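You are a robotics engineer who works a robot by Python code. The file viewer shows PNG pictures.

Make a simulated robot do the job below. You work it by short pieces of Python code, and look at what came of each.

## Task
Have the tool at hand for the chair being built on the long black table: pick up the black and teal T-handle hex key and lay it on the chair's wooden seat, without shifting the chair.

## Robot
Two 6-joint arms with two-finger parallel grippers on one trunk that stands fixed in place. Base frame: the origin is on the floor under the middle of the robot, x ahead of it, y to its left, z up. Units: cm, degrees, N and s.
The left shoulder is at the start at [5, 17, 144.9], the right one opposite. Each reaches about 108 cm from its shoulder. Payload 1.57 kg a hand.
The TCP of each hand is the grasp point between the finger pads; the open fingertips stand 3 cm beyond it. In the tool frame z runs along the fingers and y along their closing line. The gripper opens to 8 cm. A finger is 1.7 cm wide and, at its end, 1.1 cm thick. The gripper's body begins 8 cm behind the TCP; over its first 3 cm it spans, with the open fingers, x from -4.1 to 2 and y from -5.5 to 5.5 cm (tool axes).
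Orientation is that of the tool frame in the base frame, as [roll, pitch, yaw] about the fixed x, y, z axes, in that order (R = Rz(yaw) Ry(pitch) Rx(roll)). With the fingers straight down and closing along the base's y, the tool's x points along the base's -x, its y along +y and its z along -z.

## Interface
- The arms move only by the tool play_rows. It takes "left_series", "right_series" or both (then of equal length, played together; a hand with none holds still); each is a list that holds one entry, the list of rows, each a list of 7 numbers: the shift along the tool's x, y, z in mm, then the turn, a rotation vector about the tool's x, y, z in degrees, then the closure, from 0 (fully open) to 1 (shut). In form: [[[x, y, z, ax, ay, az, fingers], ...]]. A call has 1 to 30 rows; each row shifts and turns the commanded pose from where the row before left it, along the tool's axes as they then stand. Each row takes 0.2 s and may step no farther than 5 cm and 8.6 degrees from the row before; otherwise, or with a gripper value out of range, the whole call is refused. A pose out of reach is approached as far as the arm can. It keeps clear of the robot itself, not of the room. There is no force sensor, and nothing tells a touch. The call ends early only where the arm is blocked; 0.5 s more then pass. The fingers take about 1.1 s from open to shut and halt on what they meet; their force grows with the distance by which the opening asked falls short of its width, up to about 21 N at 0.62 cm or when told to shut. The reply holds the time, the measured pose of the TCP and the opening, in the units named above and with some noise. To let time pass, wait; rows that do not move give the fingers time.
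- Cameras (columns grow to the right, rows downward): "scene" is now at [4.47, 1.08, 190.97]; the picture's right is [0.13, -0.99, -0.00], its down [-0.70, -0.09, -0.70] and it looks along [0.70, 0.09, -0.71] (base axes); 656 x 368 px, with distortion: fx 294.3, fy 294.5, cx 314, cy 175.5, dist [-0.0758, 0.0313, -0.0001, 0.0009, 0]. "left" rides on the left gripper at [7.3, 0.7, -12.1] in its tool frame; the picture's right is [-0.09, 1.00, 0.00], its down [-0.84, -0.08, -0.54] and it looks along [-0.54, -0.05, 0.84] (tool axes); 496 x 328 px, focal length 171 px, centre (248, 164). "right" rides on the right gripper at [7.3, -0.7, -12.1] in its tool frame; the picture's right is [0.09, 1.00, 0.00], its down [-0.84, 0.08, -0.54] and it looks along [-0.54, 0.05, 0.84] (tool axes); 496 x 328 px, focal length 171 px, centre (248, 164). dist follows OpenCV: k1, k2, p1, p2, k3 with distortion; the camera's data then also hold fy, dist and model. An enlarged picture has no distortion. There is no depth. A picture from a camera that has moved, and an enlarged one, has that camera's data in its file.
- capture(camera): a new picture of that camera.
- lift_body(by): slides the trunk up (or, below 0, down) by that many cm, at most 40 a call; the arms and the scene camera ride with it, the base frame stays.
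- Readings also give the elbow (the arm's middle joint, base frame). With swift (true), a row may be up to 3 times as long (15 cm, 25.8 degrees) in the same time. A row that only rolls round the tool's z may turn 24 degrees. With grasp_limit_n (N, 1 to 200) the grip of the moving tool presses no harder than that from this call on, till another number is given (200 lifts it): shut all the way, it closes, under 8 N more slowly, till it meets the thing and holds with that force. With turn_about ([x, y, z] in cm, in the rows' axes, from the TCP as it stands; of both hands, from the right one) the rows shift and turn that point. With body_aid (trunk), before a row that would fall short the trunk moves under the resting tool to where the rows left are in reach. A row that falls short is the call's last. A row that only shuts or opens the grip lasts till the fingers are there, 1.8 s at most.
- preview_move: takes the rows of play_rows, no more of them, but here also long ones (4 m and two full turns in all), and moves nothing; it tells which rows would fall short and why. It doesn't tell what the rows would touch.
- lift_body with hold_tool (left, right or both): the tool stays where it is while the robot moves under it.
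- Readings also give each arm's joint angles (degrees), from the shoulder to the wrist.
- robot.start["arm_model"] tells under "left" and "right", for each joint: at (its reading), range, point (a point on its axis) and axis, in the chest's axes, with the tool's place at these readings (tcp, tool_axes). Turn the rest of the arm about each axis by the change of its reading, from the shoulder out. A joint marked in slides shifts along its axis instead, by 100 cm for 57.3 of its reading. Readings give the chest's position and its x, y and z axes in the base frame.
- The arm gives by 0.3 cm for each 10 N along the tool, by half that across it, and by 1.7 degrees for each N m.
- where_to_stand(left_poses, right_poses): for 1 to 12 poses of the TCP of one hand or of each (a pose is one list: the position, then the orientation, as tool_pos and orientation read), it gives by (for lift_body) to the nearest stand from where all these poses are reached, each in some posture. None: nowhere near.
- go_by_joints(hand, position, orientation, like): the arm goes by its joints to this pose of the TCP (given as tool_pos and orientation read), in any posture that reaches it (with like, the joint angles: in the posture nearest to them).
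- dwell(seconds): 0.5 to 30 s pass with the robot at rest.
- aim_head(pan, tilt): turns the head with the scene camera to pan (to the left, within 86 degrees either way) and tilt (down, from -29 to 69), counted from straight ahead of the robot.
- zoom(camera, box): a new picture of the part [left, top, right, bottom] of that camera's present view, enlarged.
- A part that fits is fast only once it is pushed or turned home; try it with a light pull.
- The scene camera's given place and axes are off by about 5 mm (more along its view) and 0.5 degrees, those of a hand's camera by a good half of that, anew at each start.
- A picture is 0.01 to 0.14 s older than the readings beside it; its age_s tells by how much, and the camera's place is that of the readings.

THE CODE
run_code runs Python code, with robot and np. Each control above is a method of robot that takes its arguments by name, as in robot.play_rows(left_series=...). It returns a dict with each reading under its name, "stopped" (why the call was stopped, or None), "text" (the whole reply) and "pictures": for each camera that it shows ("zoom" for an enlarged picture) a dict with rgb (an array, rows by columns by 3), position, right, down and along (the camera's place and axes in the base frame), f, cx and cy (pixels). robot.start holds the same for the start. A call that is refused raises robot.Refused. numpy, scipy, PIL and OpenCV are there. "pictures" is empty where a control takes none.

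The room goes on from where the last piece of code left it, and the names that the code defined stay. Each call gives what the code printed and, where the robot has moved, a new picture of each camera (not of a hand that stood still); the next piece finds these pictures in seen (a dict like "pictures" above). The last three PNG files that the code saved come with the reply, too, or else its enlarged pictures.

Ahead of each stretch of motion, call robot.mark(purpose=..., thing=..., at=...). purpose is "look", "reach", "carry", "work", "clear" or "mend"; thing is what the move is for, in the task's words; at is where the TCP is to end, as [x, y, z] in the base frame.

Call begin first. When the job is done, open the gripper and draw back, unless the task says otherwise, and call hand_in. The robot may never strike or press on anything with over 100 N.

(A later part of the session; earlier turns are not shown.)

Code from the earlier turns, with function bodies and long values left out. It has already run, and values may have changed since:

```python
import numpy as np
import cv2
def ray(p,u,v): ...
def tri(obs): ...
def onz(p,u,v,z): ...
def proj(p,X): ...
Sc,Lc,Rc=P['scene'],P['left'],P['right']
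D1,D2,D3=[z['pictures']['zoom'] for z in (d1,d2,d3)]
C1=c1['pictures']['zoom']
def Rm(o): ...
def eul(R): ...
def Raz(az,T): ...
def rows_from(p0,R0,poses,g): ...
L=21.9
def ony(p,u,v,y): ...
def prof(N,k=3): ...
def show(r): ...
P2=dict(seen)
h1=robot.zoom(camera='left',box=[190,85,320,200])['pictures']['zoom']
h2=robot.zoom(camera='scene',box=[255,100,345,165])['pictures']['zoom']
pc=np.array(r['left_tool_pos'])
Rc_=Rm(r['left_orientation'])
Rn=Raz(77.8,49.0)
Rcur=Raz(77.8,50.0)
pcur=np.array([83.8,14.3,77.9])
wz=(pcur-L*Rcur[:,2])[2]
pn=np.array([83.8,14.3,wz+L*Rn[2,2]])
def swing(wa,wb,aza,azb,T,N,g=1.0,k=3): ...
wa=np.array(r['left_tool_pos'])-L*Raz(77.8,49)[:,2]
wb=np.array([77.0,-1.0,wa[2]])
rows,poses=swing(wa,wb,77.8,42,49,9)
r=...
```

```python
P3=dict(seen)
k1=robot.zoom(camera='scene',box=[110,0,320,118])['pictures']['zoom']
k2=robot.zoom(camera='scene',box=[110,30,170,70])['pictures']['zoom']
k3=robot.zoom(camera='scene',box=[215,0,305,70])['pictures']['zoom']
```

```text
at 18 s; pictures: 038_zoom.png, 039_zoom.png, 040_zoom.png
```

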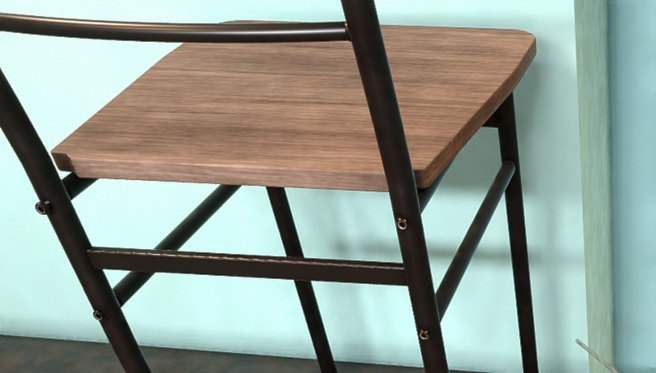

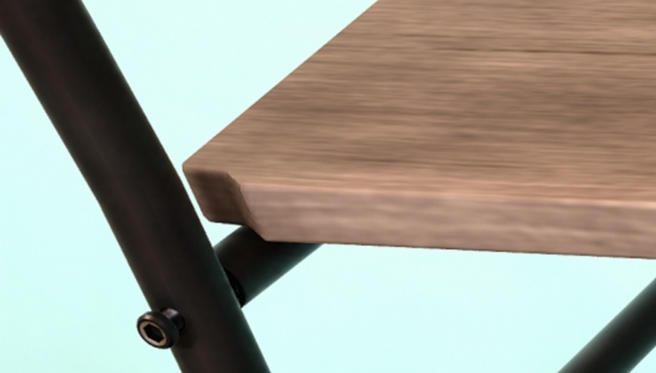

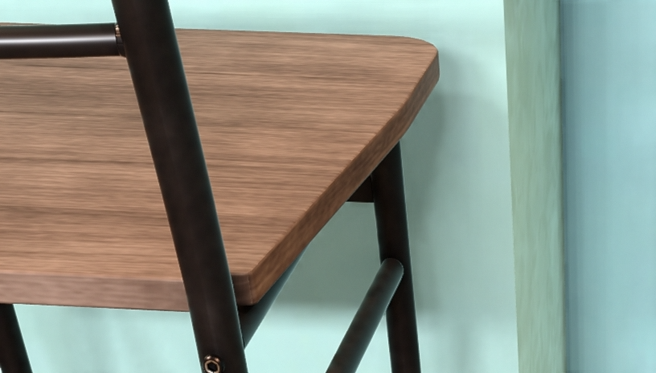

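```python
print('rear-left top corner',tri([(k2,184,164),(D1,103,277)]))
print('rear-left notch top',tri([(k2,243,186),(D1,119,288)]))
print('rear-right top corner',tri([(k3,250,276),(D2,338,196)]))
print('rear-right bottom corner',tri([(k3,256,304),(D2,264,193)]))
print('front-right',tri([(k3,436,47),(D3,392,318)]))
print('rail end on post',tri([(k3,120,40),(D1,357,242)]))
print('screw left',tri([(k2,153,331),(D1,95,331)]))
for z in (122,122.5,123,123.5):
    print(z,'front edge',onz(k3,300,33,z),onz(D1,400,94,z),onz(Lc,835/2,626/2,z),'right edge',onz(k3,330,188,z),onz(k3,400,108,z),onz(k3,437,55,z),onz(Lc,735/2,420/2,z))
```

```text
rear-left top corner (array([ 72.94,  59.84, 124.12]), [0.05, 0.05])
rear-left notch top (array([ 71.66,  57.36, 124.09]), [0.08, 0.08])
rear-right top corner (array([ 73.56,  27.74, 124.08]), [0.28, 0.28])
rear-right bottom corner (array([ 73.58,  27.66, 122.66]), [0.23, 0.23])
front-right (array([110.64,  26.3 , 124.18]), [0.2, 0.2])
rail end on post (array([ 69.09,  29.68, 135.18]), [0.03, 0.03])
screw left (array([ 67.85,  59.04, 121.42]), [0.07, 0.07])
122 front edge [119.84  38.42 122.  ] [115.08  39.73 122.  ] [119.62  47.97 122.  ] right edge [ 90.57  28.38 122.  ] [104.74  27.56 122.  ] [116.    27.56 122.  ] [ 87.45  29.13 122.  ]
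122.5 front edge [117.99  37.82 122.5 ] [114.28  39.45 122.5 ] [117.78  46.79 122.5 ] right edge [ 89.19  27.94 122.5 ] [103.13  27.14 122.5 ] [114.21  27.13 122.5 ] [ 86.85  28.68 122.5 ]
123 front edge [116.13  37.22 123.  ] [113.48  39.17 123.  ] [115.93  45.61 123.  ] right edge [ 87.81  27.5  123.  ] [101.52  26.71 123.  ] [112.42  26.71 123.  ] [ 86.26  28.23 123.  ]
123.5 front edge [114.28  36.62 123.5 ] [112.68  38.89 123.5 ] [114.09  44.43 123.5 ] right edge [ 86.42  27.06 123.5 ] [ 99.91  26.29 123.5 ] [110.63  26.28 123.5 ] [ 85.66  27.78 123.5 ]
at 18 s; pictures: none, as the robot has not moved
```

```python
tip,err=tri([(k1,577,340),(P3['left'],245,31)]);print(tip,err)
pc=np.array(r['left_tool_pos']);Rc_=Rm(r['left_orientation'])
print('tip in tool',Rc_.T@(tip-pc))
if tip[1]<23.3:
    r=robot.lift_body(by=38.8);show(r)
```

```text
[103.22  21.8   89.85] [0.08, 0.08]
tip in tool [ 9.77527476  0.63040779 15.59572664]
t: 23.1
left_tool_pos: [89.24, 10.03, 131.43]
left_orientation: [179.9, -49.2, 41.9]
left_gripper_width: 1.8
left_joint angles: [-14.1, 0.0, 9.1, 10.4, -43.9, -64.9, -113.6]
left_elbow: [67.11, 1.49, 145.88]
right_tool_pos: [79.44, -17.06, 123.63]
right_orientation: [179.9, -0.2, -180.0]
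right_gripper_width: 8.0
right_joint angles: [0.0, 0.0, 8.5, 11.1, 0.0, -90.1, 0.0]
right_elbow: [69.14, -17.14, 145.88]
trunk travel left (down, up): [-96.4, 0.6]
chest position: [0.21, -0.01, 145.81]
chest axes: [[1.0, 0.0, -0.001], [0.0, 1.0, 0.0002], [0.001, -0.0002, 1.0]]
head pan, tilt: [7.5, 45.2]
at 23 s; pictures: scene, right, left
```

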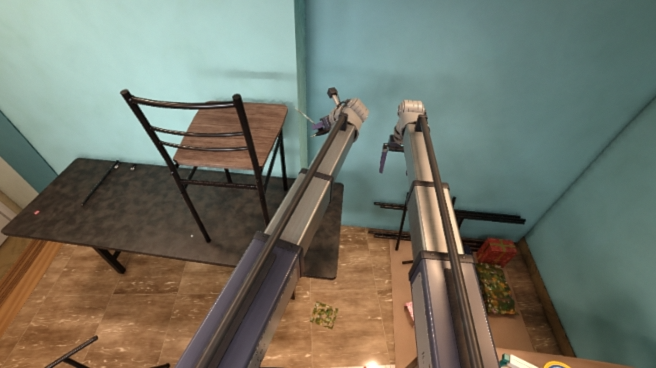

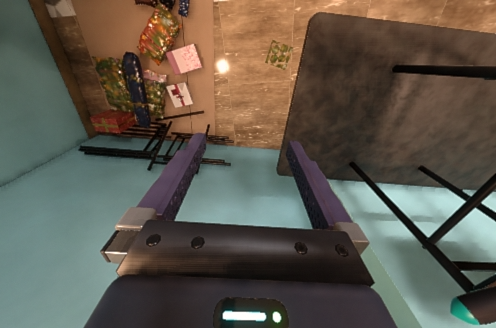

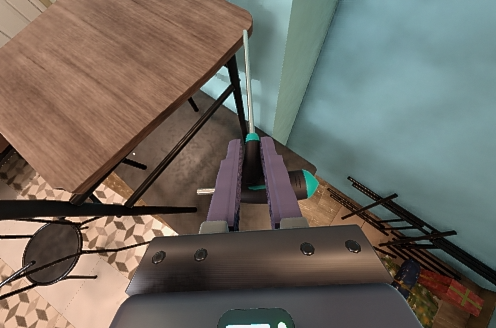

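```python
P4=dict(seen)
wa=np.array(r['left_tool_pos'])-L*Raz(41.9,49)[:,2]
wb=np.array([89.0,20.6,wa[2]])
rows,poses=swing(wa,wb,41.9,82,49,16)
print(wa,poses[-1][0],robot.preview_move(left_series=[rows])['text'])
post=np.array([67.5,28.3])
for (p,Q) in poses[::3]+poses[-1:]:
    w=p-L*Q[:,2];d=w[:2]-[4.9,17];d/=np.linalg.norm(d)
    v=post-[4.9,17]
    print(p.round(1),'boom axis to post',round(d[0]*v[1]-d[1]*v[0],1),'hand axis to post',round(min(np.linalg.norm((p-t*Q[:,2])[:2]-[70,28]) for t in range(0,23)),1))
robot.mark(purpose='carry',thing='T-handle hex key',at=[*poses[-1][0][:2].round(1),126.9])
r=robot.play_rows(left_series=[rows]);show(r)
m1=robot.zoom(camera='scene',box=[200,80,320,170])['pictures']['zoom']
m2=robot.zoom(camera='left',box=[130,10,400,230])['pictures']['zoom']
```

```text
[ 76.9379147   -1.00802984 145.79769273] [ 91.30027247  36.96728909 131.43      ] every row is in reach
[ 89.3  10.7 131.4] boom axis to post 25.7 hand axis to post 25.8
[ 90.   16.4 131.4] boom axis to post 22.2 hand axis to post 22.9
[ 90.6  22.4 131.4] boom axis to post 18.3 hand axis to post 20.5
[ 91.   28.2 131.4] boom axis to post 14.5 hand axis to post 19.3
[ 91.2  33.6 131.4] boom axis to post 10.9 hand axis to post 19.3
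[ 91.3  37.  131.4] boom axis to post 8.6 hand axis to post 19.8
[ 91.3  37.  131.4] boom axis to post 8.6 hand axis to post 19.8
t: 26.7
left_tool_pos: [91.36, 37.14, 131.37]
left_orientation: [179.6, -49.1, 82.4]
left_gripper_width: 1.81
left_joint angles: [2.5, 0.0, 12.0, 13.1, -48.6, -81.9, -96.6]
left_elbow: [78.79, 20.18, 146.04]
right_tool_pos: [79.46, -16.92, 123.7]
right_orientation: [179.9, -0.2, -180.0]
right_gripper_width: 8.0
right_joint angles: [0.0, 0.0, 8.5, 11.1, 0.0, -90.1, 0.0]
right_elbow: [69.17, -17.25, 146.06]
left joints allow a turn about the tool's z of: [70.0, -260.0]
trunk travel left (down, up): [-96.4, 0.6]
chest position: [0.13, -0.1, 145.92]
chest axes: [[1.0, 0.0, -0.0011], [0.0, 1.0, -0.0001], [0.0011, 0.0001, 1.0]]
head pan, tilt: [7.5, 45.2]
at 27 s; pictures: scene, left, 045_zoom.png, 046_zoom.png
```

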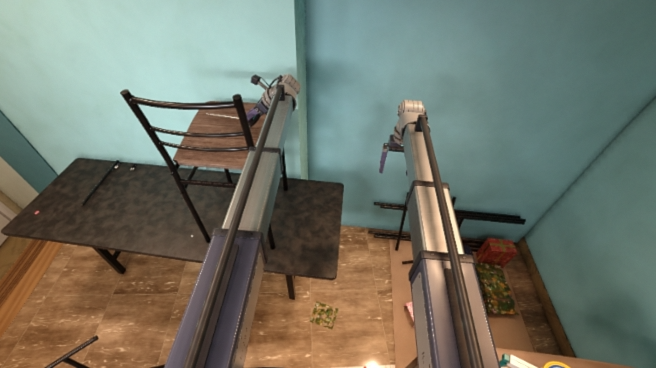

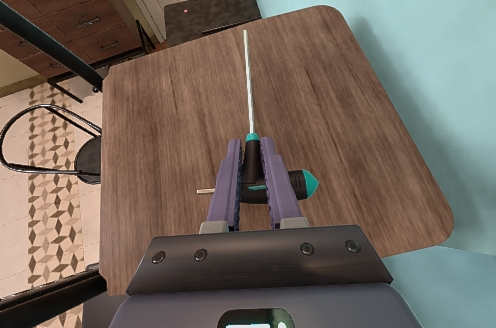

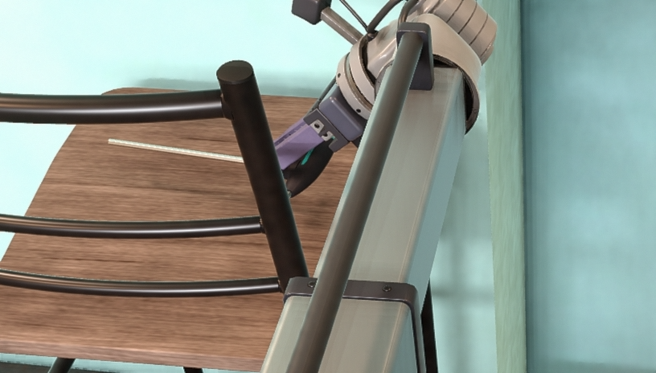

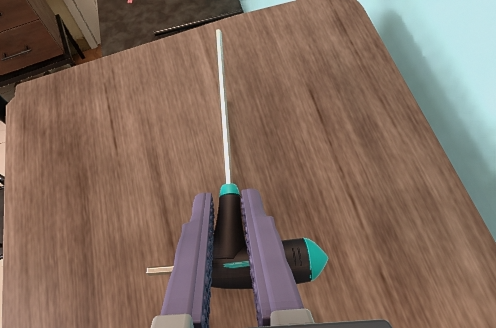

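```python
P5=dict(seen)
from scipy.ndimage import map_coordinates, gaussian_filter
def projN(p,X):
    X=X-p['position']
    c=np.stack([X@p['right'],X@p['down'],X@p['along']],-1)
    if 'dist' in p:
        K=np.array([[p['f'],0,p['cx']],[0,p.get('fy',p['f']),p['cy']],[0,0,1]])
        return cv2.projectPoints(c.reshape(-1,3),np.zeros(3),np.zeros(3),K,np.array(p['dist'],float))[0].reshape(X.shape[:-1]+(2,))
    return np.stack([p['cx']+p['f']*c[...,0]/c[...,2],p['cy']+p['f']*c[...,1]/c[...,2]],-1)
def ortho(p,xr,yr,z,st=0.1):
    xs=np.arange(*xr,st);ys=np.arange(*yr,st);X,Y=np.meshgrid(xs,ys,indexing='ij')
    uv=projN(p,np.stack([X,Y,np.full_like(X,z)],-1))
    g=p['rgb'].astype(float).mean(-1)
    o=map_coordinates(g,[uv[...,1],uv[...,0]],order=1,mode='nearest')
    return gaussian_filter(o,1.5)-gaussian_filter(o,12)
def sweep(a,b,xr,yr,zs):
    cs=[np.corrcoef(ortho(a,xr,yr,z).ravel(),ortho(b,xr,yr,z).ravel())[0,1] for z in zs]
    i=int(np.argmax(cs));return round(zs[i],2),round(cs[i],2)
zs=np.arange(121,127,0.1)
for xr,yr in (((76,85),(38,54)),((98,107),(40,54)),((80,90),(42,54))):
    print(xr,yr,'P4-P5',sweep(P4['left'],P5['left'],xr,yr,zs),'start-P5',sweep(Lc,P5['left'],xr,yr,zs),'k1-P5',sweep(k1,P5['left'],xr,yr,zs),'k1-D1',sweep(k1,D1,xr,yr,zs))
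print('rear-left corner',tri([(P5['left'],109,67),(k2,184,164),(D1,103,277)]))
print('rear-right corner',tri([(P5['left'],109,293),(P4['left'],80,194),(D2,338,196)]))
print('tip',tri([(m1,108,141),(m2,219,30)]))
print('tip now by grip',np.array(r['left_tool_pos'])+Rm(r['left_orientation'])@[9.78,.63,15.6])
print('table',sweep(P2['left'],Lc,(90,100),(16,26),np.arange(72,78,.1)),sweep(P2['left'],P3['left'],(78,84),(20,40),np.arange(72,78,.1)))
```

```text
(76, 85) (38, 54) P4-P5 (np.float64(123.9), np.float64(0.83)) start-P5 (np.float64(124.9), np.float64(0.4)) k1-P5 (np.float64(124.2), np.float64(0.86)) k1-D1 (np.float64(124.3), np.float64(0.28))
(98, 107) (40, 54) P4-P5 (np.float64(124.0), np.float64(0.54)) start-P5 (np.float64(124.3), np.float64(0.83)) k1-P5 (np.float64(124.3), np.float64(0.2)) k1-D1 (np.float64(125.0), np.float64(0.2))
(80, 90) (42, 54) P4-P5 (np.float64(123.9), np.float64(0.86)) start-P5 (np.float64(125.1), np.float64(0.39)) k1-P5 (np.float64(124.3), np.float64(0.91)) k1-D1 (np.float64(123.5), np.float64(0.25))
rear-left corner (array([ 72.64,  59.55, 124.27]), [0.13, 0.07, 0.13])
rear-right corner (array([ 73.49,  27.66, 123.67]), [0.2, 0.77, 0.63])
tip (array([ 94.45,  54.93, 128.72]), [0.13, 0.13])
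tip now by grip [ 94.49828647  55.07354561 128.55141882]
table (np.float64(77.6), np.float64(0.22)) (np.float64(72.3), np.float64(0.43))
at 27 s; pictures: none, as the robot has not moved
```

```python
r=robot.lift_body(by=-4.5);show(r)
n1=robot.zoom(camera='scene',box=[190,85,290,150])['pictures']['zoom']
n2=robot.zoom(camera='left',box=[130,10,400,230])['pictures']['zoom']
n3=robot.zoom(camera='left',box=[190,85,320,200])['pictures']['zoom']
```

```text
t: 27.8
left_tool_pos: [91.19, 37.07, 127.13]
left_orientation: [179.7, -49.5, 82.1]
left_gripper_width: 1.81
left_joint angles: [2.4, 0.0, 12.0, 13.1, -49.1, -81.8, -96.7]
left_elbow: [78.57, 20.02, 141.29]
right_tool_pos: [79.29, -17.1, 119.38]
right_orientation: [179.9, -0.2, -180.0]
right_gripper_width: 8.0
right_joint angles: [0.0, 0.0, 8.5, 11.1, 0.0, -90.1, 0.0]
right_elbow: [69.39, -16.89, 141.28]
trunk travel left (down, up): [-91.9, 5.1]
chest position: [0.06, -0.11, 141.42]
chest axes: [[1.0, 0.0, -0.0003], [0.0, 1.0, 0.0002], [0.0003, -0.0002, 1.0]]
head pan, tilt: [7.5, 45.2]
at 28 s; pictures: scene, right, left, 049_zoom.png, 050_zoom.png, 051_zoom.png
```

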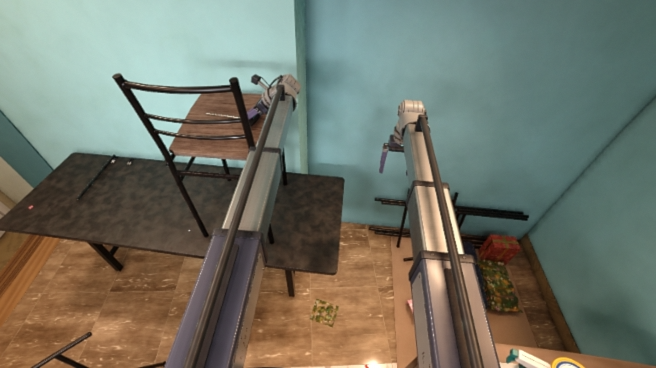

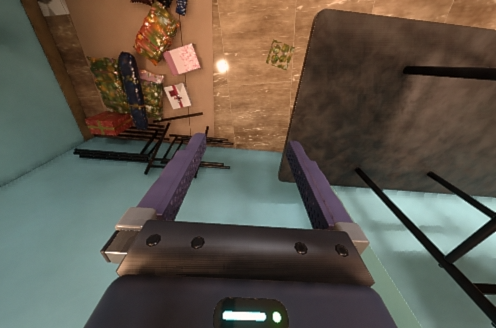

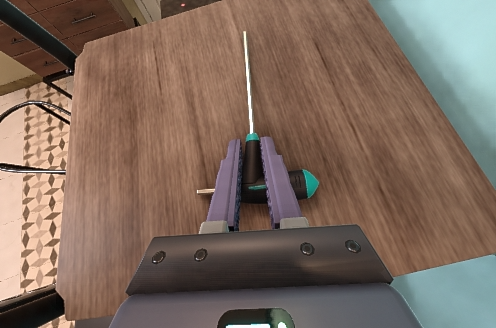

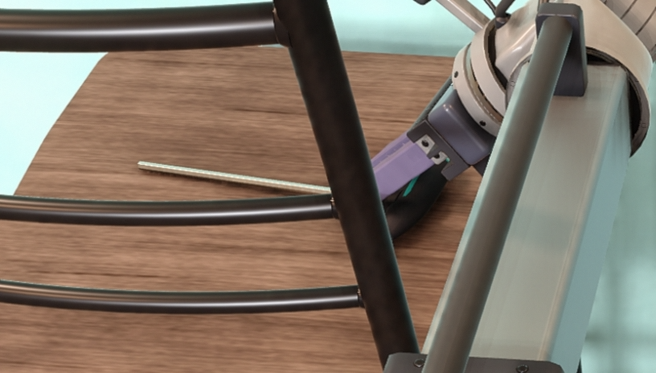

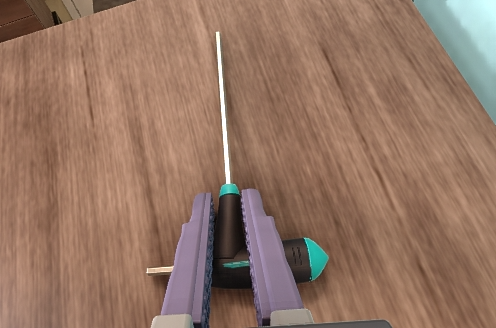

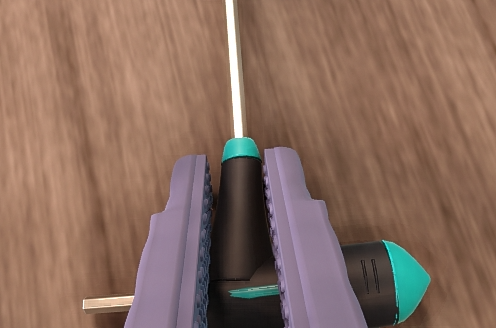

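```python
robot.mark(purpose='clear',thing='T-handle hex key',at=[91.3,37.0,131.6])
r=robot.play_rows(left_series=[[[0,0,0,0,0,0,0.3]]]);show(r)
if r['left_gripper_width']>4:
    r=robot.lift_body(by=4.6);show(r)
o1=robot.zoom(camera='left',box=[130,10,400,230])['pictures']['zoom']
```

```text
t: 28.8
left_tool_pos: [91.13, 37.01, 127.04]
left_orientation: [-179.9, -49.7, 82.3]
left_gripper_width: 5.6
left_joint angles: [2.4, 0.0, 12.0, 13.2, -49.1, -82.3, -96.6]
left_elbow: [78.98, 20.15, 141.37]
right_tool_pos: [79.27, -17.11, 119.38]
right_orientation: [179.9, -0.2, -180.0]
right_gripper_width: 8.0
right_joint angles: [0.0, 0.0, 8.5, 11.1, 0.0, -90.1, 0.0]
right_elbow: [69.39, -16.89, 141.28]
left joints allow a turn about the tool's z of: [70.0, -260.0]
trunk travel left (down, up): [-91.9, 5.1]
chest position: [0.04, -0.12, 141.41]
chest axes: [[1.0, 0.0, -0.0002], [0.0, 1.0, 0.0003], [0.0002, -0.0003, 1.0]]
head pan, tilt: [7.5, 45.2]
t: 30.1
left_tool_pos: [91.36, 37.12, 131.33]
left_orientation: [179.8, -49.0, 82.4]
left_gripper_width: 5.6
left_joint angles: [2.5, 0.0, 12.0, 13.2, -48.5, -82.1, -96.6]
left_elbow: [78.94, 20.26, 146.02]
right_tool_pos: [79.35, -17.0, 123.86]
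right_orientation: [179.9, -0.2, -180.0]
right_gripper_width: 8.0
right_joint angles: [0.0, 0.0, 8.5, 11.1, 0.0, -90.1, 0.0]
right_elbow: [69.52, -17.02, 145.97]
trunk travel left (down, up): [-96.5, 0.5]
chest position: [0.17, -0.04, 145.93]
chest axes: [[1.0, 0.0, -0.0011], [0.0, 1.0, -0.0001], [0.0011, 0.0001, 1.0]]
head pan, tilt: [7.5, 45.2]
at 30 s; pictures: scene, right, left, 055_zoom.png
```

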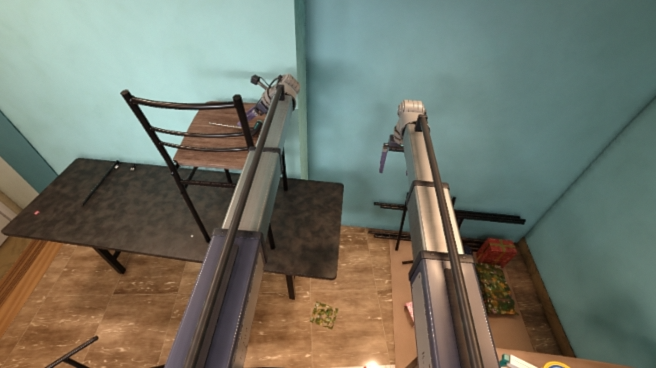

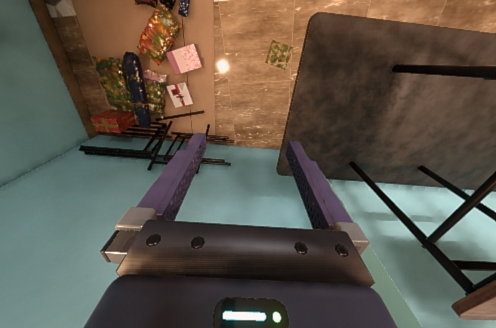

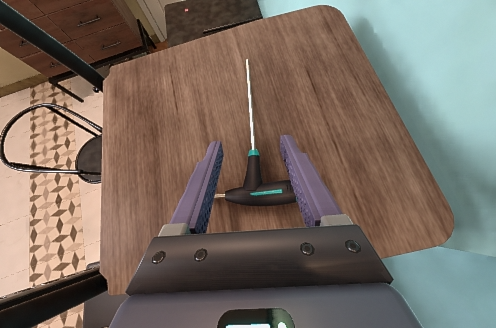

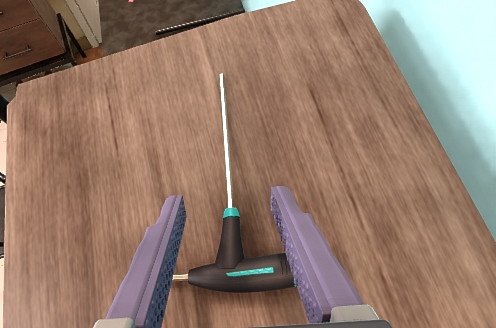

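```python
wa=np.array(r['left_tool_pos'])-L*Raz(82.2,49)[:,2]
wb=np.array([82.0,1.5,wa[2]])
rows,poses=swing(wa,wb,82.2,82.2,49,10,g=list(0.3*(1-prof(10))))
for x in rows: x[6]=abs(x[6])
print(poses[-1][0],robot.preview_move(left_series=[rows])['text'])
robot.mark(purpose='clear',thing='T-handle hex key',at=[float(v) for v in poses[-1][0].round(1)])
r=robot.play_rows(left_series=[rows]);show(r)
q1=robot.zoom(camera='scene',box=[160,75,320,185])['pictures']['zoom']
q2=robot.zoom(camera='scene',box=[100,70,330,250])['pictures']['zoom']
q3=robot.zoom(camera='left',box=[100,0,400,200])['pictures']['zoom']
a=P4['scene']['rgb'].astype(float).mean(-1);b=robot.capture(camera='scene')['pictures']['scene']['rgb'].astype(float).mean(-1)
print('chair shift px',cv2.phaseCorrelate(a[80:250,110:215],b[80:250,110:215]),'table',cv2.phaseCorrelate(a[140:250,0:140],b[140:250,0:140]))
```

```text
[ 84.24312596  17.87521882 131.33      ] every row is in reach
t: 32.4
left_tool_pos: [84.2, 17.77, 131.39]
left_orientation: [179.9, -49.0, 82.1]
left_gripper_width: 7.99
left_joint angles: [-11.5, 0.0, 10.4, 11.5, -49.0, -92.6, -87.6]
left_elbow: [72.0, 3.47, 146.12]
right_tool_pos: [79.32, -17.04, 123.88]
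right_orientation: [179.9, -0.2, -180.0]
right_gripper_width: 8.0
right_joint angles: [0.0, 0.0, 8.5, 11.1, 0.0, -90.1, 0.0]
right_elbow: [69.52, -17.02, 145.97]
left joints allow a turn about the tool's z of: [80.0, -260.0]
trunk travel left (down, up): [-96.5, 0.5]
chest position: [0.06, -0.04, 145.93]
chest axes: [[1.0, 0.0, -0.0009], [0.0, 1.0, 0.0003], [0.0009, -0.0003, 1.0]]
head pan, tilt: [7.5, 45.2]
chair shift px ((0.1234480369403812, 0.353733873151711), 1.0476955887774333) table ((0.12878174973008072, 0.24915911777768684), 1.008097619778614)
at 32 s; pictures: scene, left, 059_zoom.png, 060_zoom.png, 061_zoom.png
```

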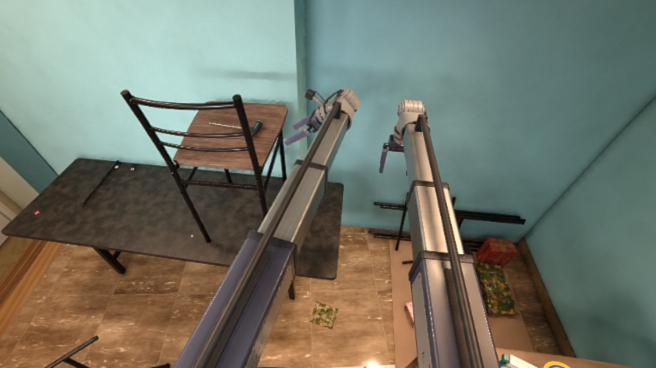

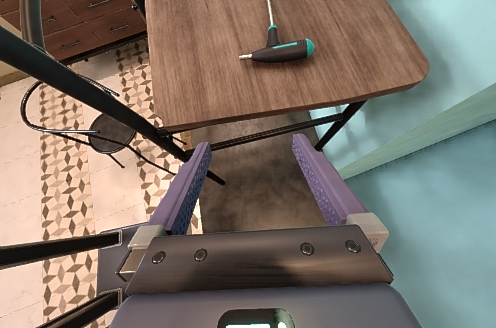

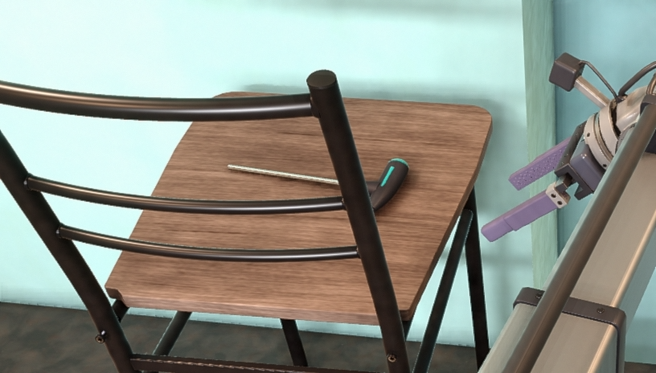

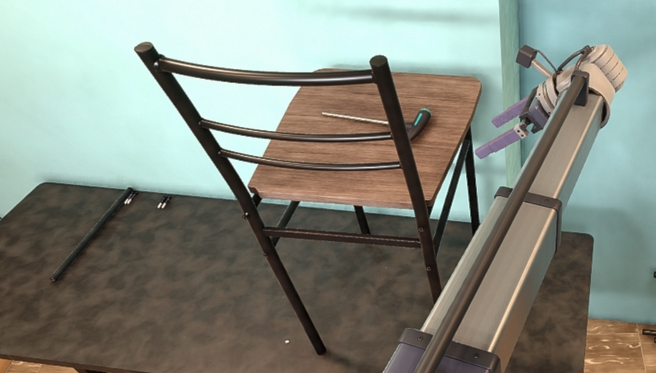

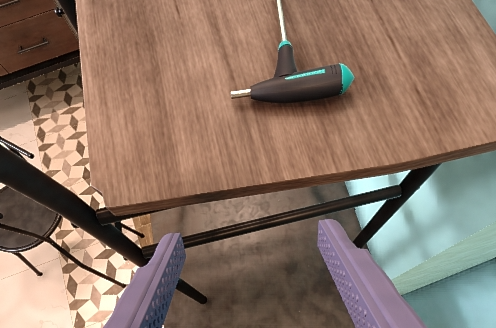

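```python
print('foot',onz(C1,320,351,74.8),onz(q2,321,354,74.8))
print('seat corner',onz(D1,103,277,124.1),onz(q1,106,286,124.1))
print('key tip',onz(q1,228,166,124.4),onz(o1,221,74,124.4))
```

```text
foot [70.2 58.9 74.8] [70.1 58.9 74.8]
seat corner [ 72.99  59.83 124.1 ] [ 72.83  59.8  124.1 ]
key tip [ 94.62  55.13 124.4 ] [ 94.24  55.07 124.4 ]
at 32 s; pictures: none, as the robot has not moved
```

Request:
hand_in()

```text
Handed in.
```

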